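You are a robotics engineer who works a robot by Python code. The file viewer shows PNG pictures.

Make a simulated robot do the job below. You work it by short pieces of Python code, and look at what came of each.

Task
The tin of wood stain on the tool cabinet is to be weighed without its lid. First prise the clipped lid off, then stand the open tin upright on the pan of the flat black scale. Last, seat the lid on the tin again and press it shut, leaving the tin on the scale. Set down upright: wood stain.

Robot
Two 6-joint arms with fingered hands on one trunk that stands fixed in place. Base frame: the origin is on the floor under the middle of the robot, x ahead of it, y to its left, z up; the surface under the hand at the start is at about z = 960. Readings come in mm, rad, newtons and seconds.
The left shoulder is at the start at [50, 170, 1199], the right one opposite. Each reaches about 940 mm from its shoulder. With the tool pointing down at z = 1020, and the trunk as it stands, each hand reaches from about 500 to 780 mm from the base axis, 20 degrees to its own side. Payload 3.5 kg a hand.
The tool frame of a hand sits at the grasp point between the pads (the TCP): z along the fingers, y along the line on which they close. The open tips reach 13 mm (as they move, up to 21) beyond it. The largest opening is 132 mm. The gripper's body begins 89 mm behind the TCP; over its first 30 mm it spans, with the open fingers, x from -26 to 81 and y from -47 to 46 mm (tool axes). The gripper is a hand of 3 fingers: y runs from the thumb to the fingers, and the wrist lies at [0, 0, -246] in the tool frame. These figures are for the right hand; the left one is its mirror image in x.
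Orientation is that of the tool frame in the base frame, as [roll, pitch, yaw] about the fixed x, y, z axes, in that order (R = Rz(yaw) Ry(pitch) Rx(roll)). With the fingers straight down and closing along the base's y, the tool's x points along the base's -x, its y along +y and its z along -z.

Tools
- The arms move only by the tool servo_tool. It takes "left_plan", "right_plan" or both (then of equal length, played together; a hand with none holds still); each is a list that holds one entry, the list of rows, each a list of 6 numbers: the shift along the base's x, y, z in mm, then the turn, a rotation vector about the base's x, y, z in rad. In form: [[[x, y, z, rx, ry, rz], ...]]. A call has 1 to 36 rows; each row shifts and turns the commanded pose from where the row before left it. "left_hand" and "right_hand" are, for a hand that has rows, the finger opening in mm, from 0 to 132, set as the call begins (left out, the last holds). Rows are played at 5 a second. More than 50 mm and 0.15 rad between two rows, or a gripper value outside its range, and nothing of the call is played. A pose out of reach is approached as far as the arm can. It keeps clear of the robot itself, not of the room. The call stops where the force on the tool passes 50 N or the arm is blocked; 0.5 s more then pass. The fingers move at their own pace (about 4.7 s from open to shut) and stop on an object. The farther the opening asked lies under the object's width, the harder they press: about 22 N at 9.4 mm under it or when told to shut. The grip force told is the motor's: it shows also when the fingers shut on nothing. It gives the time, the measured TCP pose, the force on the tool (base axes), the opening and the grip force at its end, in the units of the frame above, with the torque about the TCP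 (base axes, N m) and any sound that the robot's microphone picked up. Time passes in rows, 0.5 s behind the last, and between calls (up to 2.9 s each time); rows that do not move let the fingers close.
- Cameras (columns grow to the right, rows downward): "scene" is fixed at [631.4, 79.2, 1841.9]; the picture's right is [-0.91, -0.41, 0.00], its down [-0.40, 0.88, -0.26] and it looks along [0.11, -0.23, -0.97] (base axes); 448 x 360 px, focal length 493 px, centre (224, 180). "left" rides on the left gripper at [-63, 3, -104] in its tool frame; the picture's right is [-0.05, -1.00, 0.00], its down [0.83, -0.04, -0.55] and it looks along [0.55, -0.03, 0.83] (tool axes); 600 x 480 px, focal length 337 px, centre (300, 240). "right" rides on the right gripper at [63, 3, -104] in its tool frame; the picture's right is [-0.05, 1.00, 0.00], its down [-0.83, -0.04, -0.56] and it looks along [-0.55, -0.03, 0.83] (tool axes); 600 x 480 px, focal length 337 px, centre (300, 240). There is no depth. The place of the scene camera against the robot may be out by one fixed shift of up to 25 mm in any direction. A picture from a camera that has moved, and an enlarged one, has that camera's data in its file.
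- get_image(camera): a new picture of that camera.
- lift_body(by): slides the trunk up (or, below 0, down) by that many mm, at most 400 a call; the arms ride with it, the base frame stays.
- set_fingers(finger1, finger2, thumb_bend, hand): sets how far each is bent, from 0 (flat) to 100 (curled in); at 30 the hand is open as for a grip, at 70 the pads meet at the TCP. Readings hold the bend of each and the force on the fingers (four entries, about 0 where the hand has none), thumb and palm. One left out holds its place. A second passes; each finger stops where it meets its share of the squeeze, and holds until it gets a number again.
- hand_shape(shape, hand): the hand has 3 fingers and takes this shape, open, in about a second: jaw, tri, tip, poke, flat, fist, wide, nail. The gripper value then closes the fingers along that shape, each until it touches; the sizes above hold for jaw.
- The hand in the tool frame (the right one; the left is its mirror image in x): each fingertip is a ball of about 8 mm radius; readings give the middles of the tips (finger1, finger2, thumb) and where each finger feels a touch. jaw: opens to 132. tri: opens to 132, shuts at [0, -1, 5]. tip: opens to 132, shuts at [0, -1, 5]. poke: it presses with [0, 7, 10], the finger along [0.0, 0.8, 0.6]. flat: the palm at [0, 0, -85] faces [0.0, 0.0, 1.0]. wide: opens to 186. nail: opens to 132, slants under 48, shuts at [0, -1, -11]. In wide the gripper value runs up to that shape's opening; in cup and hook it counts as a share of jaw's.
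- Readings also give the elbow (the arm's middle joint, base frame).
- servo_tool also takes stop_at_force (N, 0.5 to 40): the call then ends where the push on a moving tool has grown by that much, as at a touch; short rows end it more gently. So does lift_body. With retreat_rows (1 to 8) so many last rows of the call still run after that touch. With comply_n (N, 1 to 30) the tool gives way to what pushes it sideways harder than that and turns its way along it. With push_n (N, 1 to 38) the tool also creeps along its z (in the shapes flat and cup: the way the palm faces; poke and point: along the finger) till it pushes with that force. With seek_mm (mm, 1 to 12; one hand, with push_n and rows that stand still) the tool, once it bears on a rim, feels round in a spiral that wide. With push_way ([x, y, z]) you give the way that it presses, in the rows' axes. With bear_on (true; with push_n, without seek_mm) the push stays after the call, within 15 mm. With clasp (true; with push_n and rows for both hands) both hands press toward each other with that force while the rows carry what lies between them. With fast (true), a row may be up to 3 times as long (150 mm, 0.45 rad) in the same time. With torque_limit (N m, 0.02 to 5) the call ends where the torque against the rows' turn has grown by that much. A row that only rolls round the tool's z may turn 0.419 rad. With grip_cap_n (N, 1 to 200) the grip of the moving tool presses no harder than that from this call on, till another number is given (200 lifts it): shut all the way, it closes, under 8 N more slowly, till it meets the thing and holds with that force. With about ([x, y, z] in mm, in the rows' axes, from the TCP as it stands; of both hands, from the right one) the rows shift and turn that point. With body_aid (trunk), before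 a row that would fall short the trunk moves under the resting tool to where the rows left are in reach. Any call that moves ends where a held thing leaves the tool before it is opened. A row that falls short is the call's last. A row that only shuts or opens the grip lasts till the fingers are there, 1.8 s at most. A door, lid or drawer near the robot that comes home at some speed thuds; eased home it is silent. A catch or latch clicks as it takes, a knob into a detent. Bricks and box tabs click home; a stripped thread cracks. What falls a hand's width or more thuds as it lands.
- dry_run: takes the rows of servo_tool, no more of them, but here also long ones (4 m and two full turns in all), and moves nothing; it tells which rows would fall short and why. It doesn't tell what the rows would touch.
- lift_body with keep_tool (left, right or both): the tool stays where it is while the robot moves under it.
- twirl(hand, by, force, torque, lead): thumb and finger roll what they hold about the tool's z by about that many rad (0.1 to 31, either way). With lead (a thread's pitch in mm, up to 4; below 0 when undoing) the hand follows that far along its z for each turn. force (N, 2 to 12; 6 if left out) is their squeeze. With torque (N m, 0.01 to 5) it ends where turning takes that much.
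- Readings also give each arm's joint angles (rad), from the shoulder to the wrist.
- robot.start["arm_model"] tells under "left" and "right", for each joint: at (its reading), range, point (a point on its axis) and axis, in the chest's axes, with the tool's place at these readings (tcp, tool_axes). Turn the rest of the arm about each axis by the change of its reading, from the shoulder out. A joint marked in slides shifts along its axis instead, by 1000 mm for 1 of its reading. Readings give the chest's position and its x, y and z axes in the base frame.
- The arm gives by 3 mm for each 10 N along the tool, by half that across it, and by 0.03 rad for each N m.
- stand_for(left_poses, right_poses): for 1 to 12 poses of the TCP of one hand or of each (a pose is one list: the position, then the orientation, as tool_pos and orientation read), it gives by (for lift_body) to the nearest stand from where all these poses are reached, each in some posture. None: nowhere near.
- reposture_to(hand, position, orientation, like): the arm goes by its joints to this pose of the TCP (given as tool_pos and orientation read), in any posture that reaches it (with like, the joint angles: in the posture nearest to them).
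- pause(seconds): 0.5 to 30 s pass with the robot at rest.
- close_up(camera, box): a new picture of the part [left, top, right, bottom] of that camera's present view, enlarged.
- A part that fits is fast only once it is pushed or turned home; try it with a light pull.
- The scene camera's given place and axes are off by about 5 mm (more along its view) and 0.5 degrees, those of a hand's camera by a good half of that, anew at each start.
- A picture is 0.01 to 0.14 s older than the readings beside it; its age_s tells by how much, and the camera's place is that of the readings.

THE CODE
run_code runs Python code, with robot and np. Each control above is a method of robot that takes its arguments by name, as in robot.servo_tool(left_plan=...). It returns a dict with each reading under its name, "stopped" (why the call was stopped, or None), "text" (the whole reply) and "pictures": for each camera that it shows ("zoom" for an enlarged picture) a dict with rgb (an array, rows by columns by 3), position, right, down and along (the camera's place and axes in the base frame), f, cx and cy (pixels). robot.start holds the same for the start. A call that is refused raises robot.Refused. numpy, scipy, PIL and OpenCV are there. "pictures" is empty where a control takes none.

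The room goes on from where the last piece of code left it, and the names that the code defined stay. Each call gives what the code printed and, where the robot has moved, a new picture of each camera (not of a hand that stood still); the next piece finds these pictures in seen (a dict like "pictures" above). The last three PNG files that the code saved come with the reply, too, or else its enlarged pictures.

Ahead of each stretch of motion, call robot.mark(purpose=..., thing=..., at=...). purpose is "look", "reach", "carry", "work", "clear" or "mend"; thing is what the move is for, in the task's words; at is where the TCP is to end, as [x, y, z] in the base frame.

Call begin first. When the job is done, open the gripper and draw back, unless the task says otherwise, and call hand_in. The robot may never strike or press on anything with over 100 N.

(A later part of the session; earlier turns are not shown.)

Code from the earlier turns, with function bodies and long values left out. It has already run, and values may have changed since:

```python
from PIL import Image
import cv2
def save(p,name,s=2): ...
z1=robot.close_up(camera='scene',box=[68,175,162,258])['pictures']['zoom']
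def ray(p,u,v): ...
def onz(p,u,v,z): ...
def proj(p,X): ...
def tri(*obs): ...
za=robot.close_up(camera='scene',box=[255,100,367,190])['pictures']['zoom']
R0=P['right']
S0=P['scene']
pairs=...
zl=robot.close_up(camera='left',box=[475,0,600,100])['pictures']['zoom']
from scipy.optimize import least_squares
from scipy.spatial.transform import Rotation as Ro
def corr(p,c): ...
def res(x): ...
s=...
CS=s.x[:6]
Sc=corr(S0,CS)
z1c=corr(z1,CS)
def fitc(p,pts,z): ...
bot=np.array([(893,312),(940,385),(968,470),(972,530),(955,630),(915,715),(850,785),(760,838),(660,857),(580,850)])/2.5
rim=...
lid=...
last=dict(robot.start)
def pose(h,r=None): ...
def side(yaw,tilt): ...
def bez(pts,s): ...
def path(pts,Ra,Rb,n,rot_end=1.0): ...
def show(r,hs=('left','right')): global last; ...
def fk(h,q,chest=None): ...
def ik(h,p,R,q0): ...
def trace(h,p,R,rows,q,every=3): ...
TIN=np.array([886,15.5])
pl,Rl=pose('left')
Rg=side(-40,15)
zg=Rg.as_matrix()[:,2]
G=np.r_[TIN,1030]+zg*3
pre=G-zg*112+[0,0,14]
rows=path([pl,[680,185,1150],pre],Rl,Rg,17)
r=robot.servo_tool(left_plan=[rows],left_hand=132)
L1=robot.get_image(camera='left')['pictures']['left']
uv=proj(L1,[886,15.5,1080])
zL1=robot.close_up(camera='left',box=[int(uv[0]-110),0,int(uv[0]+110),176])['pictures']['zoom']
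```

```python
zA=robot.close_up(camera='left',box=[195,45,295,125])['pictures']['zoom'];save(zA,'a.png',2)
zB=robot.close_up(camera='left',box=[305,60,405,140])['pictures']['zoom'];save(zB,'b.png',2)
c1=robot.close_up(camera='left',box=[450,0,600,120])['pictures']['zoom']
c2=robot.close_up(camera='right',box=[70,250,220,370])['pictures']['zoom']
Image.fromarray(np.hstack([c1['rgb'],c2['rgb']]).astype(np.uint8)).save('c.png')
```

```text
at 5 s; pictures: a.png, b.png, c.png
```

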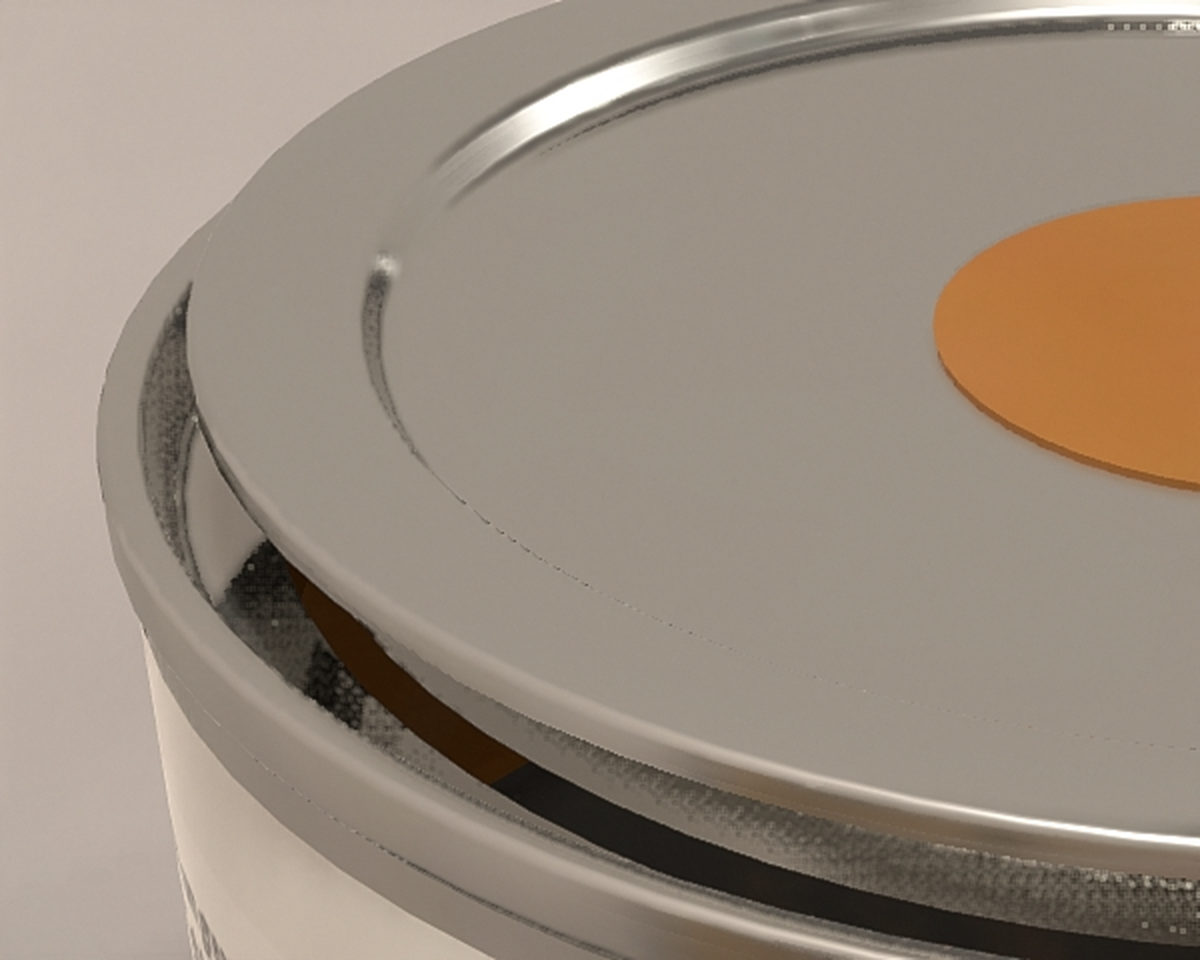

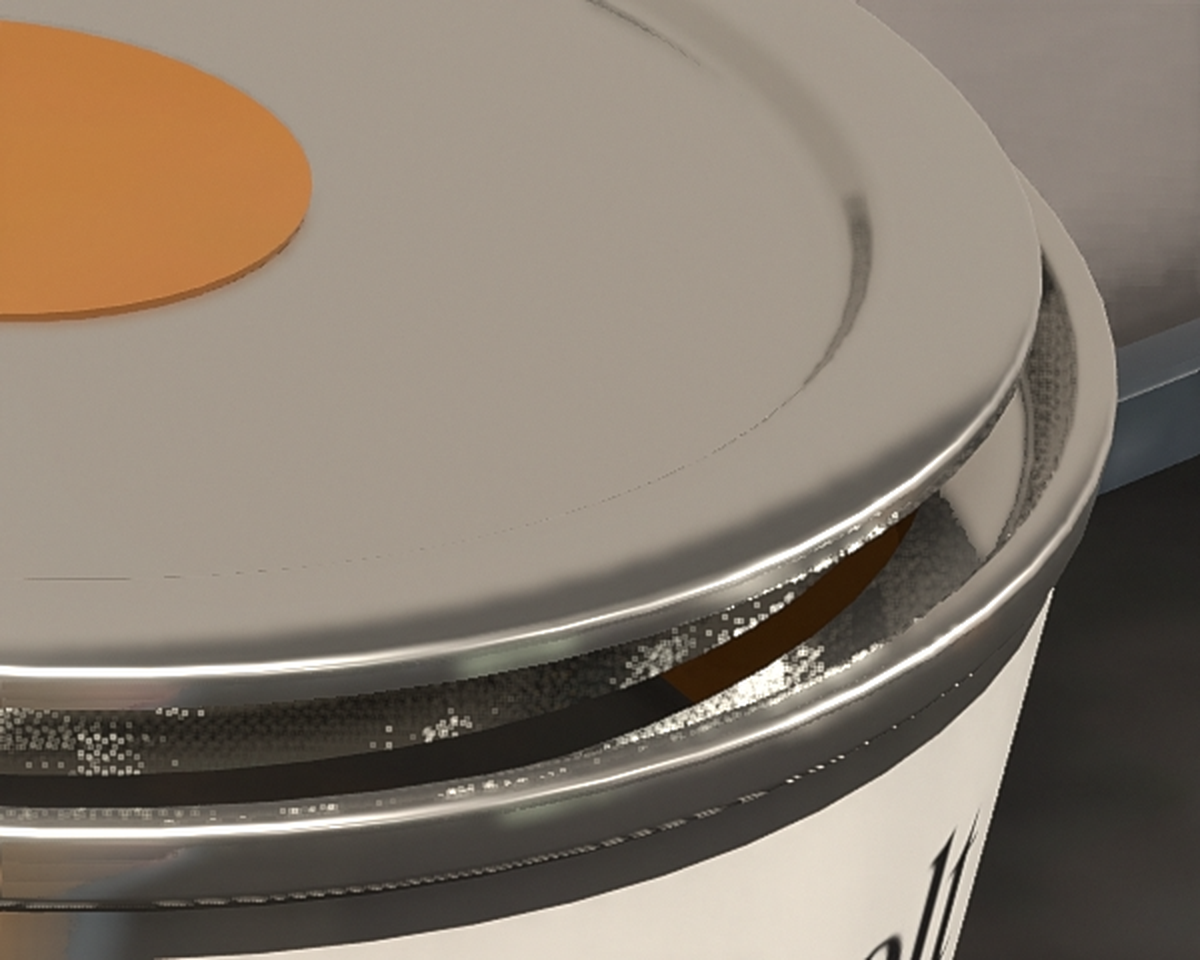

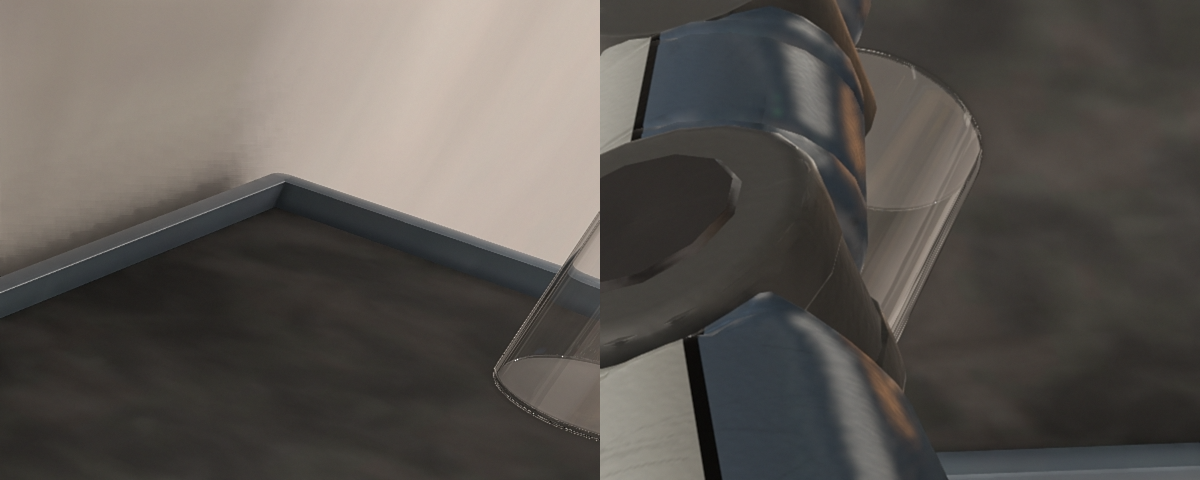

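```python
def circ_res(p,pts,c,z,r):
    th=np.linspace(0,2*np.pi,2000);C=proj(p,np.c_[c[0]+r*np.cos(th),c[1]+r*np.sin(th),np.full_like(th,z)])
    cnt=C.astype(np.float32).reshape(-1,1,2)
    return [cv2.pointPolygonTest(cnt,(float(u),float(v)),True) for u,v in pts]
def orange(p,minarea=200):
    a=np.asarray(p['rgb']).astype(float);m=((a[...,0]-a[...,2]>85)&(a[...,0]>140)).astype(np.uint8)
    cs,_=cv2.findContours(m,cv2.RETR_EXTERNAL,cv2.CHAIN_APPROX_NONE);c=max(cs,key=cv2.contourArea)
    return c[:,0,:]+0.5
o1=orange(zL1)[::8];o2=orange(z1)[::6]
zC=robot.close_up(camera='left',box=[210,160,380,296])['pictures']['zoom'];save(zC,'a.png',2)
def f(x):
    return circ_res(zL1,o1,x[:2],x[2],x[3])+circ_res(z1c,o2,x[:2]+x[4:6],x[2],x[3])+list(x[4:6]/3)
s=least_squares(f,[886,15,1083,16,0,0],diff_step=None,jac='3-point',method='trf',x_scale=1.0) if False else None
for z in (1078,1081,1084,1087): print(z,'dot L',fitc(zL1,o1,z),'S',fitc(z1c,o2,z))
lidtop=np.array([(86,395),(108,333),(180,275),(300,230),(480,210),(650,220),(820,258),(960,315),(1050,385),(1073,445),(1040,517),(920,590),(780,625),(640,634),(500,622),(360,590),(230,540),(130,475)])/2
rimtop=np.array([(45,425),(60,380),(85,354),(1085,435),(1108,490),(1090,550),(1000,625),(850,683),(700,705),(560,702),(420,678),(250,620),(130,550),(65,485)])/2
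for z in (1078,1080,1082,1084,1086,1088): print(z,'lid',fitc(zL1,lidtop,z),'rim',fitc(zL1,rimtop,z))
```

```text
1078 dot L (array([896.8,   9.1,  16.5]), np.float64(0.4581046649990057)) S (array([887.5,  15. ,  15.7]), np.float64(0.19808743725617894))
1081 dot L (array([891.3,  13.9,  15.9]), np.float64(0.4415466641021002)) S (array([886.5,  15.2,  15.6]), np.float64(0.19730631210829763))
1084 dot L (array([885.8,  18.7,  15.3]), np.float64(0.4249886639633047)) S (array([885.6,  15.4,  15.5]), np.float64(0.19652518675730768))
1087 dot L (array([880.2,  23.4,  14.7]), np.float64(0.4084306643069642)) S (array([884.7,  15.6,  15.5]), np.float64(0.19574406144812784))
1078 lid (array([899.5,   7. ,  52. ]), np.float64(1.4674675097997252)) rim (array([892.3,  12.7,  54.3]), np.float64(1.257169025990727))
1080 lid (array([895.8,  10.3,  50.7]), np.float64(1.4321068436523703)) rim (array([888.7,  15.8,  53. ]), np.float64(1.226875780923507))
1082 lid (array([892. ,  13.5,  49.5]), np.float64(1.3967461708433788)) rim (array([885.1,  18.9,  51.7]), np.float64(1.1965825493257825))
1084 lid (array([888.2,  16.7,  48.2]), np.float64(1.361385514750964)) rim (array([881.5,  22. ,  50.4]), np.float64(1.1662893202204927))
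1086 lid (array([884.5,  19.9,  47. ]), np.float64(1.326024852211269)) rim (array([878. ,  25.1,  49.1]), np.float64(1.1359960920880354))
1088 lid (array([880.7,  23.2,  45.7]), np.float64(1.2906641915503698)) rim (array([874.4,  28.2,  47.8]), np.float64(1.1057028685494714))
at 5 s; pictures: a.png
```

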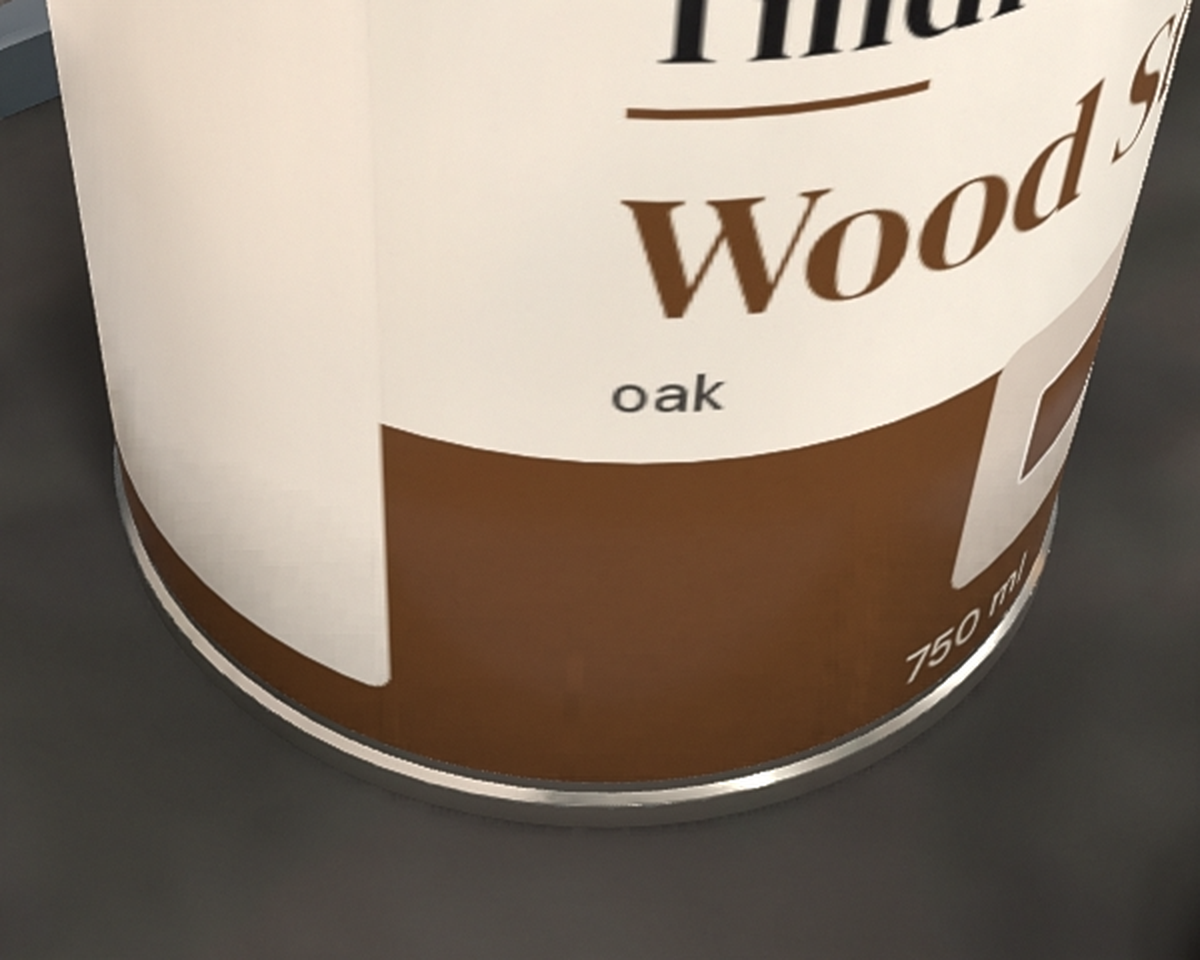

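```python
c1=robot.close_up(camera='scene',box=[65,275,140,335])['pictures']['zoom']
c2=robot.close_up(camera='scene',box=[142,238,217,298])['pictures']['zoom']
Image.fromarray(np.hstack([c1['rgb'],c2['rgb']]).astype(np.uint8)).resize((1792,720),Image.LANCZOS).save('a.png')
c3=robot.close_up(camera='left',box=[20,135,130,223])['pictures']['zoom']
c4=robot.close_up(camera='left',box=[460,180,570,268])['pictures']['zoom']
Image.fromarray(np.hstack([c3['rgb'],c4['rgb']]).astype(np.uint8)).save('b.png')
c5=robot.close_up(camera='scene',box=[295,120,360,172])['pictures']['zoom'];save(c5,'c.png',2.5)
botL=np.array([(113,480),(135,570),(200,665),(300,745),(450,808),(600,828),(750,812),(880,755),(980,670),(1045,580)])/2
print(fitc(zC,botL,961),fitc(zC,botL,960))
```

```text
(array([891.4,  14. ,  54.7]), np.float64(0.7338537926220781)) (array([892.2,  13.4,  55. ]), np.float64(0.7375230870834244))
at 5 s; pictures: a.png, b.png, c.png
```

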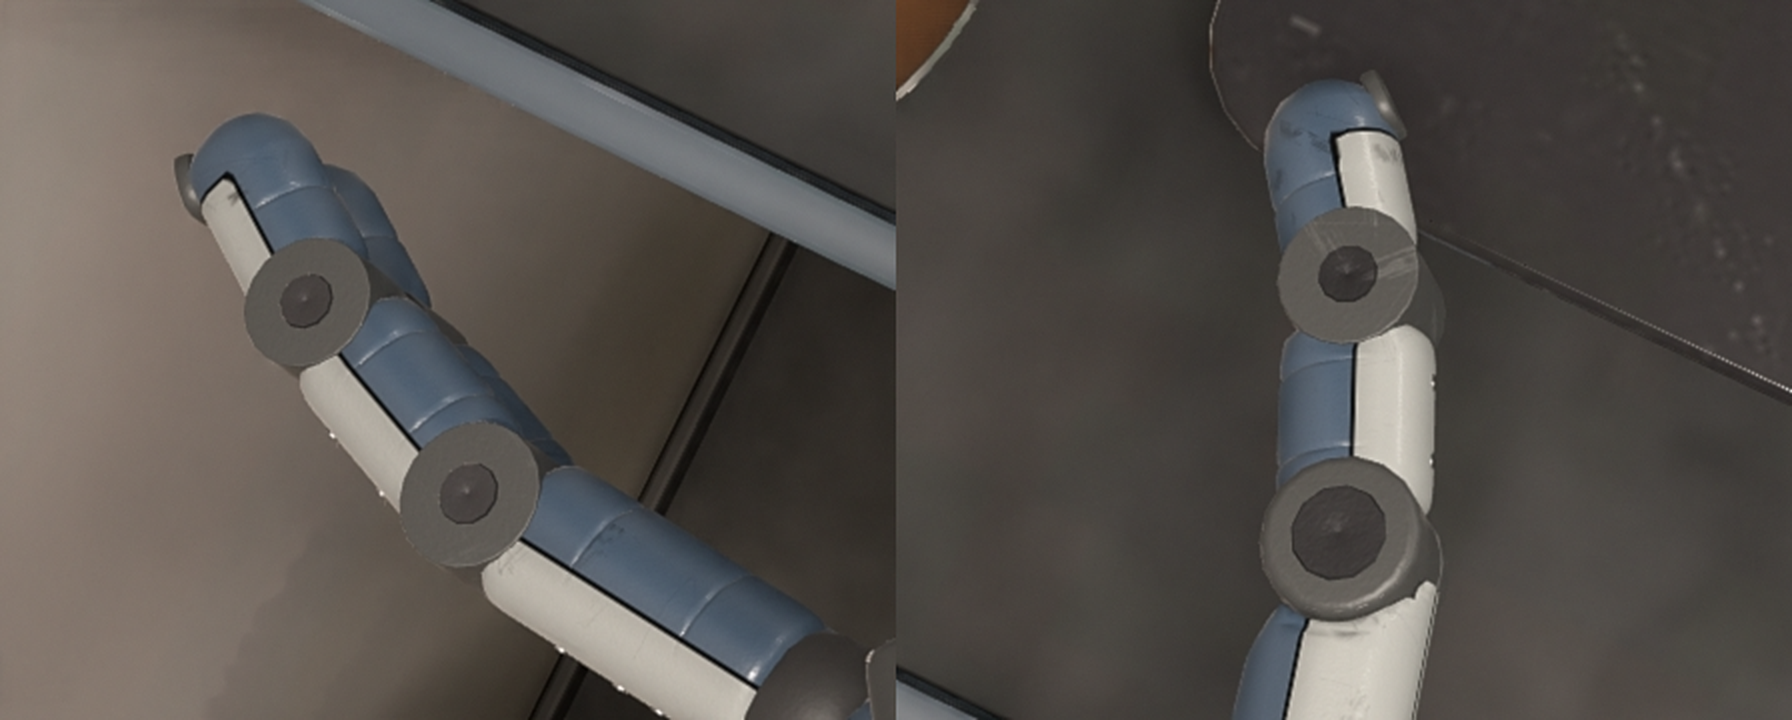

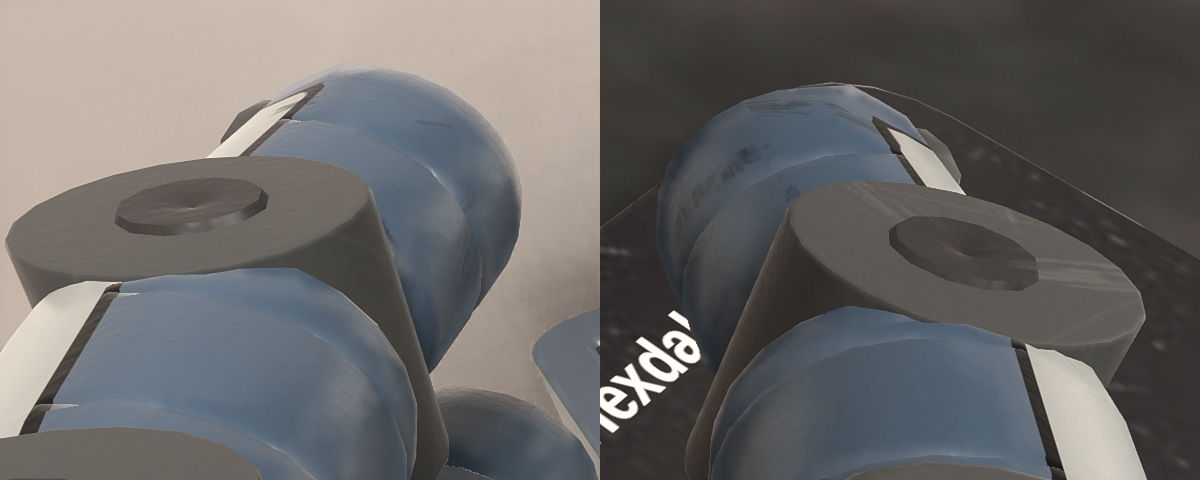

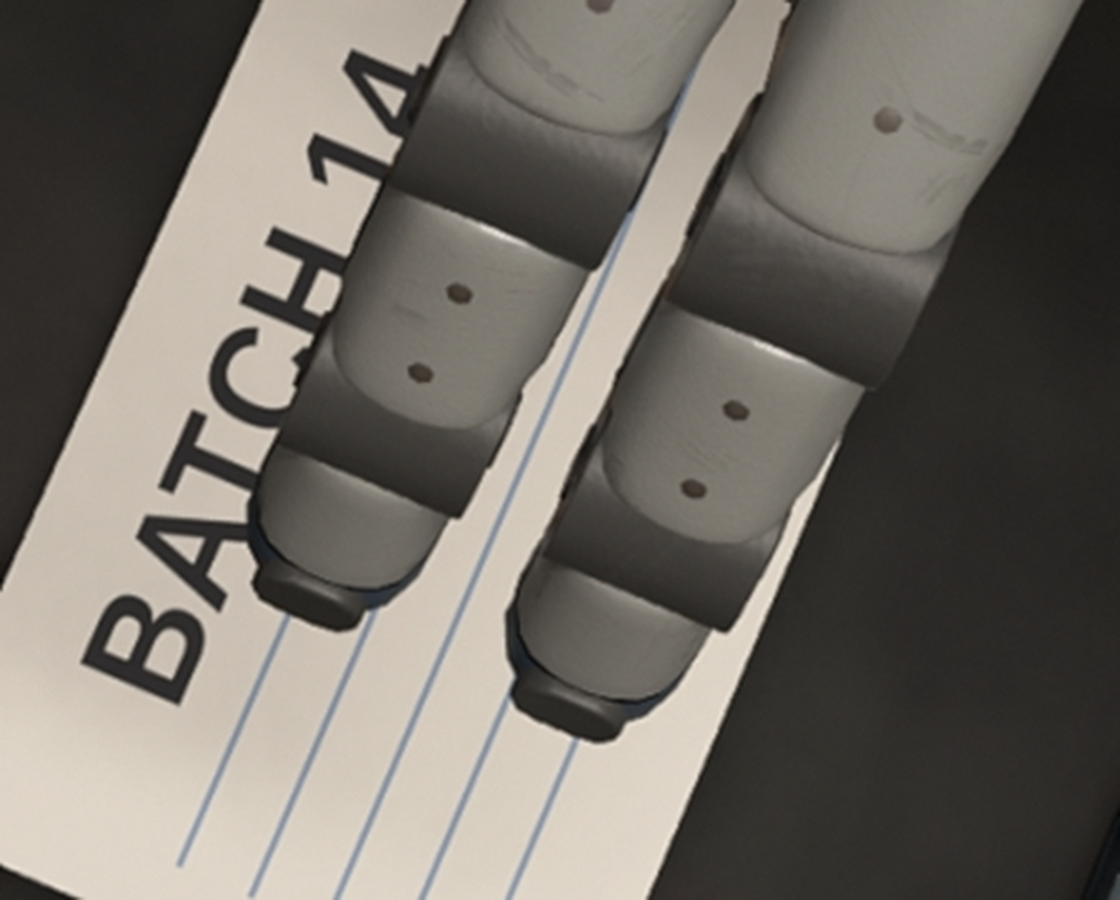

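```python
pl,Rl=pose('left')
tips=pl+Rl.apply(last['left_fingertips'])
print(tips, onz(corr(c1,CS),256/2,177/2,tips[0,2]), onz(corr(c2,CS),(1331-896)/2,148/2,tips[2,2]))
TIN=np.array([888,15.3])
G=np.r_[TIN,1034]
rows=path([pl,G-zg*45,G],Rl,Rg,9)
r=robot.servo_tool(left_plan=[rows]);show(r,['left'])
```

```text
[[ 857.3  135.7 1082.1]
 [ 852.4  140.2 1058.4]
 [ 758.4   23.3 1070.2]] [ 859.1  134.2 1082.1] [ 760.9   22.6 1070.2]
t 6.9 stopped None
  left_tool_pos: [889.1, 15.0, 1037.1]
  left_orientation: [-3.135, 1.308, 2.451]
  left_contact_force: [-0.1, 0.2, 0.1]
  left_torque: [-0.03, -0.01, -0.01]
  left_opening: 131.8
  left_grasp_force: 0.0
  left_shape: jaw
  left_bend: [30.0, 30.0, 30.0]
  left_finger forces: [0.0, 0.0, 0.0, 0.0, 0.0, 0.0]
  left_fingertips: [[-12.6, 73.7, 4.7], [12.0, 74.0, 4.4], [0.1, -75.9, 4.3]]
  left_joint angles: [-0.002, 1.422, 0.0, 0.243, 1.337, -0.689, 0.087]
  left_elbow: [605.4, 168.7, 1115.7]
  left joints allow a turn about the tool's z of: [2.967, -2.793]
  trunk travel left (down, up): [-684.0, 26.0]
  chest position: [-0.6, -0.8, 1198.4]
at 7 s; pictures: scene, left
```

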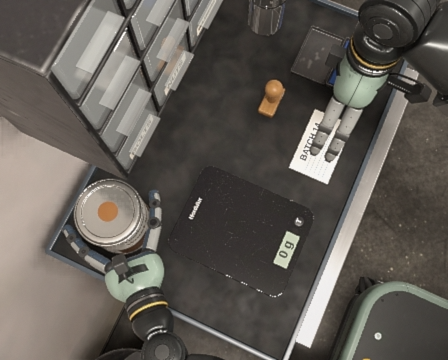

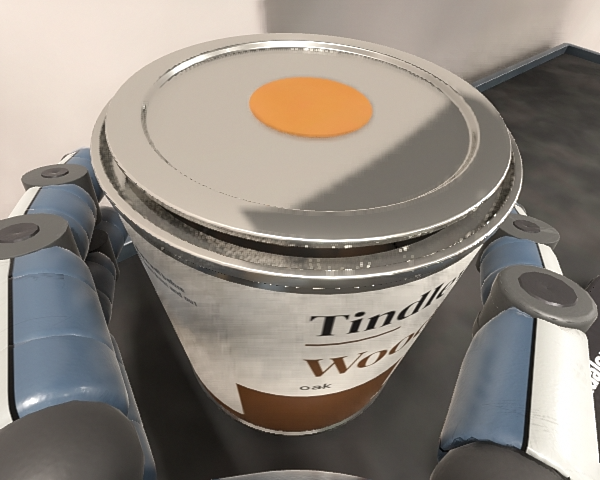

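```python
L2=seen['left'];save(L2,'a.png',2)
o3=orange(L2)
def dot(p):
    a=np.asarray(p['rgb']).astype(float);m=((a[...,0]-a[...,2]>85)&(a[...,0]>150)).astype(np.uint8)
    cs,_=cv2.findContours(m,cv2.RETR_EXTERNAL,cv2.CHAIN_APPROX_NONE);c=max(cs,key=cv2.contourArea)
    return c[:,0,:]+0.5
o3=dot(L2)[::4]
for z in (1081,1082,1083,1084,1085): print(z,fitc(zL1,o1,z),fitc(L2,o3,z))
zD=robot.close_up(camera='left',box=[80,100,230,220])['pictures']['zoom'];save(zD,'b.png',2)
zE=robot.close_up(camera='scene',box=[55,170,185,290])['pictures']['zoom'];save(zE,'c.png',2)
print(L2['position'])
```

```text
1081 (array([891.3,  13.9,  15.9]), np.float64(0.4415466641021002)) (array([890.9,  13.3,  16.4]), np.float64(0.3669510884266032))
1082 (array([889.5,  15.5,  15.7]), np.float64(0.4360273306526139)) (array([889.4,  14.7,  16.1]), np.float64(0.35864902731082005))
1083 (array([887.6,  17.1,  15.5]), np.float64(0.43050799751421387)) (array([887.9,  16. ,  15.7]), np.float64(0.35034696657148245))
1084 (array([885.8,  18.7,  15.3]), np.float64(0.4249886639633047)) (array([886.5,  17.4,  15.3]), np.float64(0.34204490590689396))
1085 (array([883.9,  20.3,  15.1]), np.float64(0.41946933071703896)) (array([885. ,  18.7,  14.9]), np.float64(0.3337428448320292))
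[ 826.    73.2 1125.2]
at 7 s; pictures: a.png, b.png, c.png
```

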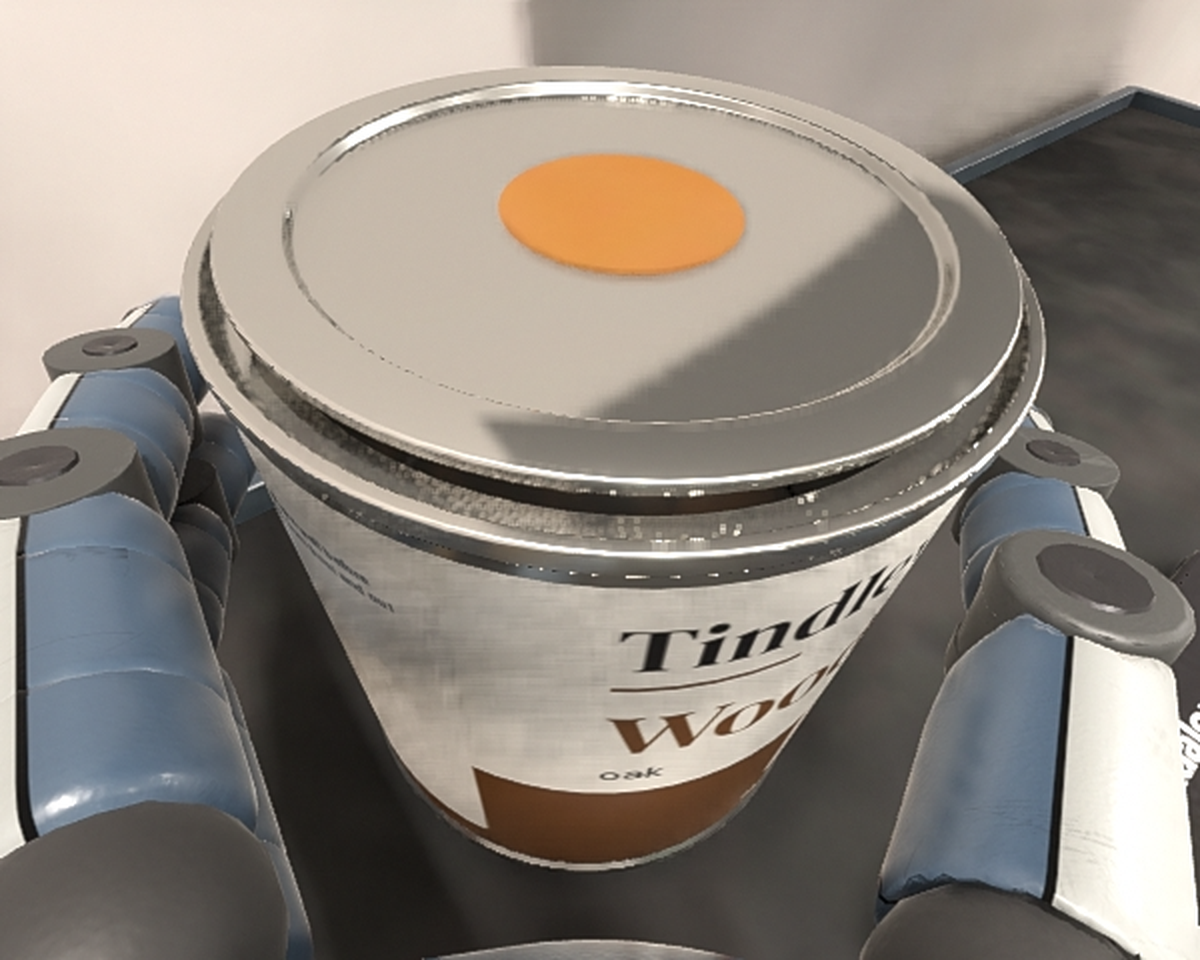

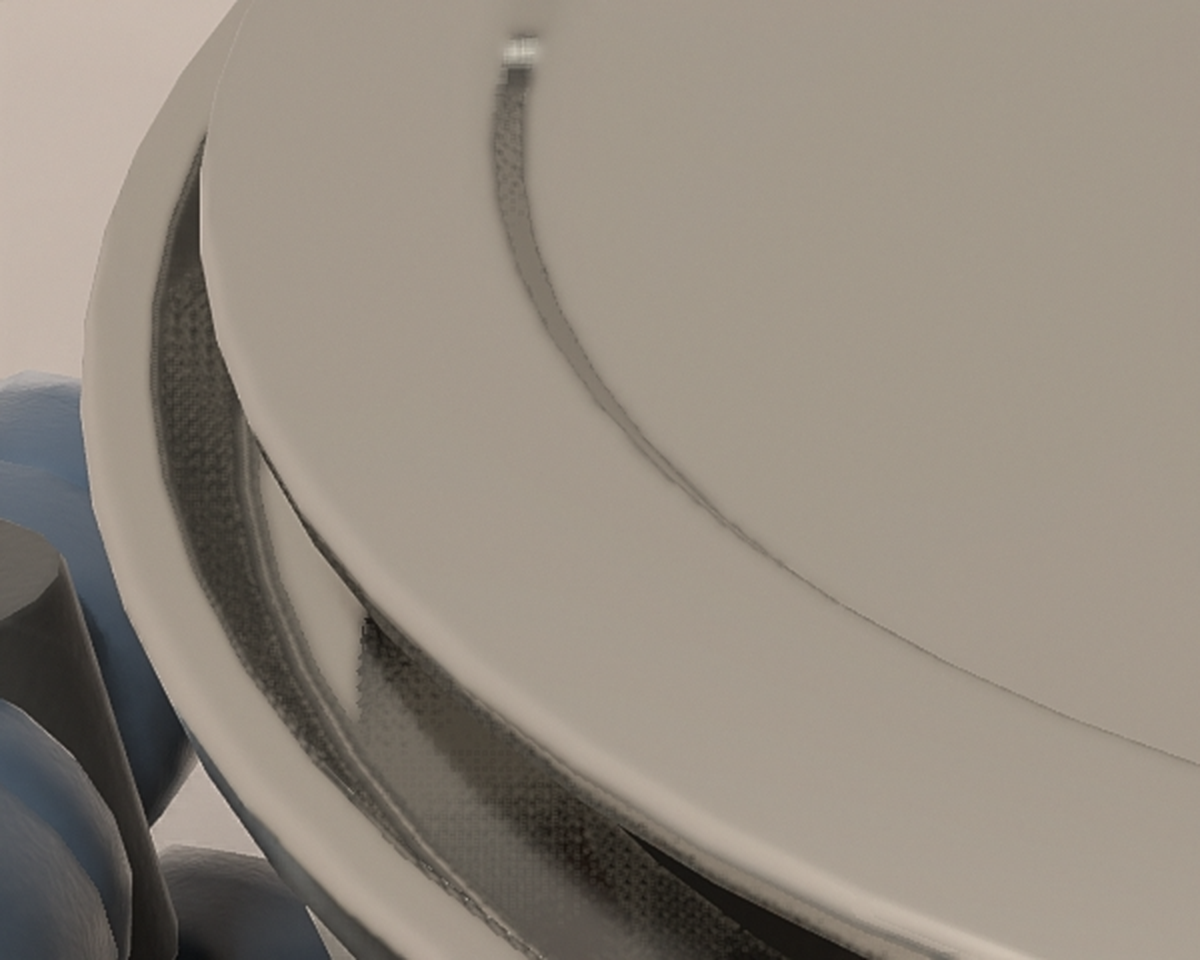

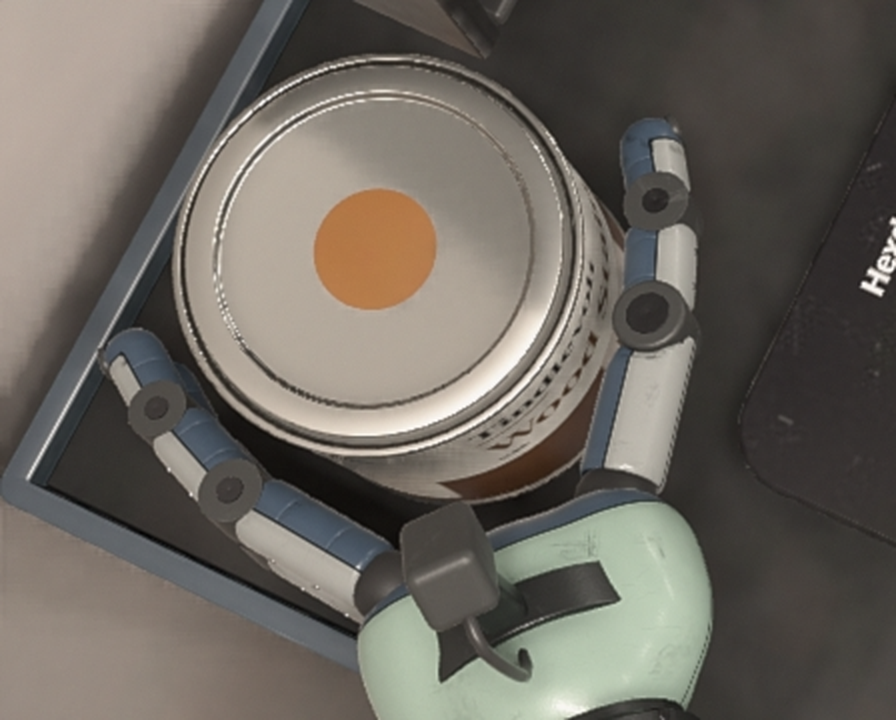

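```python
Z=[0.]*6
r=robot.servo_tool(left_plan=[[Z]],left_hand=80);show(r,['left'])
zE=robot.close_up(camera='scene',box=[55,170,185,290])['pictures']['zoom'];save(zE,'c.png',2)
```

```text
t 8.3 stopped None
  left_tool_pos: [887.1, 15.8, 1037.0]
  left_orientation: [-3.135, 1.308, 2.451]
  left_contact_force: [-1.6, -0.7, 0.3]
  left_mean force: [-0.16, 0.32, 0.13]
  left_torque: [-0.01, 0.0, 0.01]
  left_opening: 98.6
  left_grasp_force: 21.9
  left_shape: jaw
  left_bend: [41.0, 41.0, 39.0]
  left_finger forces: [10.0, 10.8, 0.0, 0.0, 22.4, 0.0]
  left_fingertips: [[-12.0, 55.6, 6.4], [11.9, 55.5, 6.5], [0.5, -59.6, 5.2]]
  left_touch: [[-10.1, 50.1, 4.6], [11.9, 50.5, 4.6], [-0.2, -53.8, 2.2]]
  left_joint angles: [-0.002, 1.422, 0.0, 0.243, 1.337, -0.689, 0.087]
  left_elbow: [605.4, 168.7, 1115.7]
  left joints allow a turn about the tool's z of: [2.967, -2.793]
  trunk travel left (down, up): [-684.0, 26.0]
  chest position: [-0.8, -0.8, 1198.4]
at 8 s; pictures: scene, left, c.png
```

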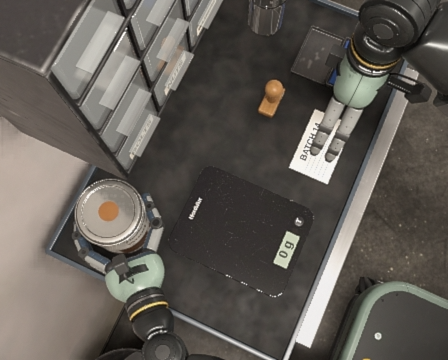

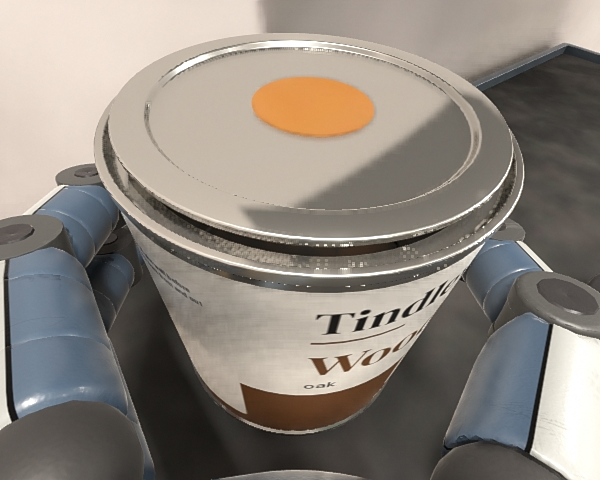

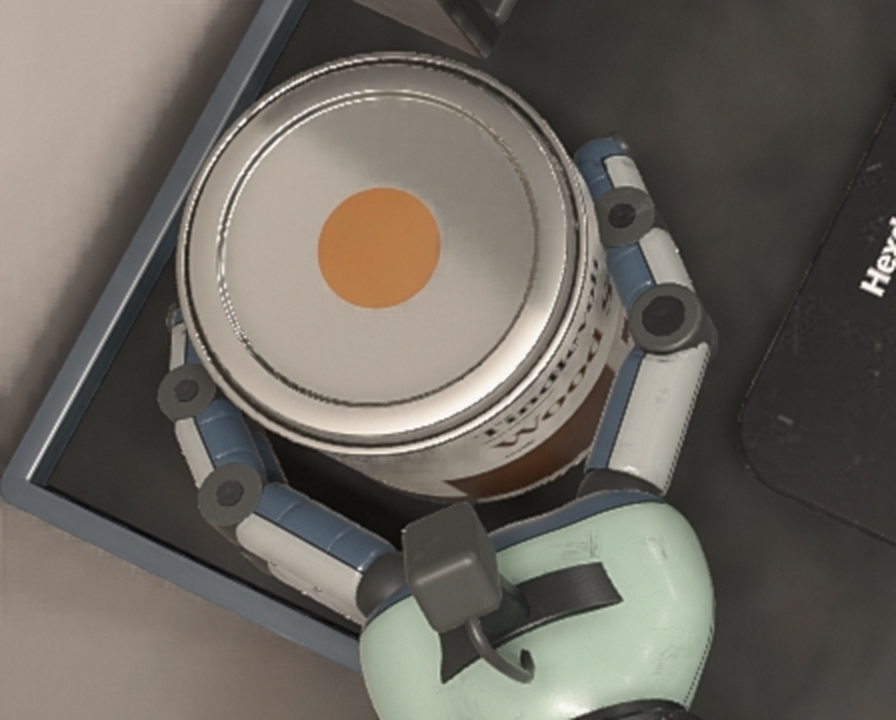

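```python
L3=seen['left']
pl,Rl=pose('left');pl=np.array([888,15.5,1037.])
H=np.array([695,-62,1076.])
Rh=Ro.from_rotvec([0,0,np.radians(-12)])*Rl
robot.mark(purpose='carry',thing='tin of wood stain',at=H.tolist())
rows=path([pl,pl+[0,0,45],pl+[-30,-10,42],H+[40,15,3],H],Rl,Rh,16)
print(np.cumsum(np.array(rows)[:,:3],0))
r=robot.servo_tool(left_plan=[rows]);show(r,['left'])
L4=robot.get_image(camera='left')['pictures']['left']
print(cv2.fitEllipse(dot(L3).astype(np.float32)),cv2.fitEllipse(dot(L4).astype(np.float32)))
```

```text
[[  -0.    -0.     2. ]
 [  -0.4   -0.1    7.2]
 [  -1.7   -0.6   14.3]
 [  -5.2   -1.9   21.8]
 [ -12.1   -4.5   28.6]
 [ -23.6   -9.    34. ]
 [ -40.2  -15.6   37.7]
 [ -61.6  -24.2   39.9]
 [ -86.4  -34.3   41. ]
 [-112.4  -45.    41.2]
 [-137.2  -55.1   40.9]
 [-158.4  -63.8   40.5]
 [-174.5  -70.3   40. ]
 [-185.3  -74.5   39.5]
 [-191.1  -76.8   39.1]
 [-193.   -77.5   39. ]]
t 11.8 stopped None
  left_tool_pos: [694.6, -61.6, 1074.6]
  left_orientation: [3.134, 1.311, 2.23]
  left_contact_force: [-0.3, 0.3, -8.5]
  left_torque: [0.0, -0.03, 0.02]
  left_opening: 98.2
  left_grasp_force: 21.8
  left_shape: jaw
  left_bend: [41.0, 41.0, 40.0]
  left_finger forces: [10.7, 11.6, 0.0, 0.1, 22.2, 0.0]
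  left_fingertips: [[-12.0, 55.6, 6.4], [11.9, 55.5, 6.5], [0.5, -59.6, 5.2]]
  left_touch: [[-10.7, 50.0, 4.8], [11.1, 51.2, 5.3], [0.1, -53.8, 3.1]]
  left_joint angles: [-0.089, 1.452, 0.0, 0.084, 1.325, -0.813, 0.08]
  left_elbow: [447.5, 135.3, 1151.0]
  left joints allow a turn about the tool's z of: [2.967, -2.793]
  trunk travel left (down, up): [-684.0, 26.0]
  chest position: [0.1, -0.8, 1197.9]
((312.9781188964844, 106.893310546875), (58.509803771972656, 122.0263442993164), 94.75198364257812) ((312.24200439453125, 109.87728118896484), (60.97987365722656, 122.86557006835938), 94.60393524169922)
at 12 s; pictures: scene, left
```

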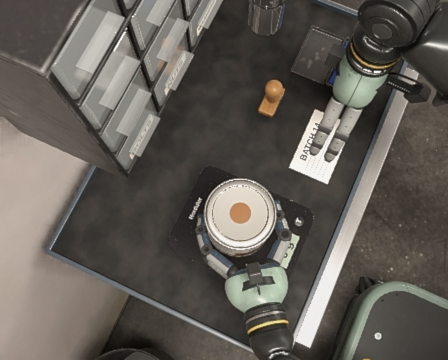

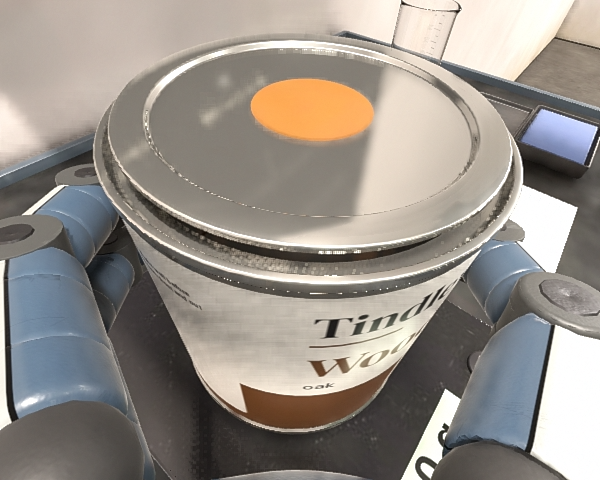

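```python
save(L3,'a.png',2);save(L4,'b.png',2)
zF=robot.close_up(camera='scene',box=[185,168,300,260])['pictures']['zoom'];save(zF,'c.png',2.5)
def dots(p):
    a=np.asarray(p['rgb']).astype(float);m=((a[...,0]-a[...,2]>60)&(a[...,0]>140)).astype(np.uint8)
    cs,_=cv2.findContours(m,cv2.RETR_EXTERNAL,cv2.CHAIN_APPROX_NONE);c=max(cs,key=cv2.contourArea)
    return c[:,0,:]+0.5
print('before: scene',fitc(corr(zE,CS),dots(zE),1083.7),'left',fitc(L3,dot(L3),1083.7),L3['position'])
for z in (1119,1120,1121,1122): print(z,'scene',fitc(corr(zF,CS),dots(zF),z),'left',fitc(L4,dot(L4),z))
print(L4['position'],L4['along']*100,L3['along']*100)
```

```text
before: scene (array([884.9,  14.6,  15.8]), np.float64(0.2752270030162425)) left (array([884.8,  18.7,  14.8]), np.float64(0.39110791347767915)) [ 826.3   73.3 1123.6]
1119 scene (array([694.6, -62.3,  15.9]), np.float64(0.23757791058128497)) left (array([694.8, -61.4,  15.8]), np.float64(0.3905383201421486))
1120 scene (array([694.6, -62.1,  15.8]), np.float64(0.23724783913684888)) left (array([693.7, -59.7,  15.4]), np.float64(0.3812618754661248))
1121 scene (array([694.5, -61.9,  15.8]), np.float64(0.23691776769183726)) left (array([692.5, -58.1,  15. ]), np.float64(0.37198543081488644))
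1122 scene (array([694.5, -61.7,  15.8]), np.float64(0.23658769625021137)) left (array([691.4, -56.5,  14.6]), np.float64(0.3627089861440549))
[ 647.     6.6 1161.1] [ 38.5 -53.8 -75. ] [ 48.6 -44.7 -75.1]
at 12 s; pictures: a.png, b.png, c.png
```

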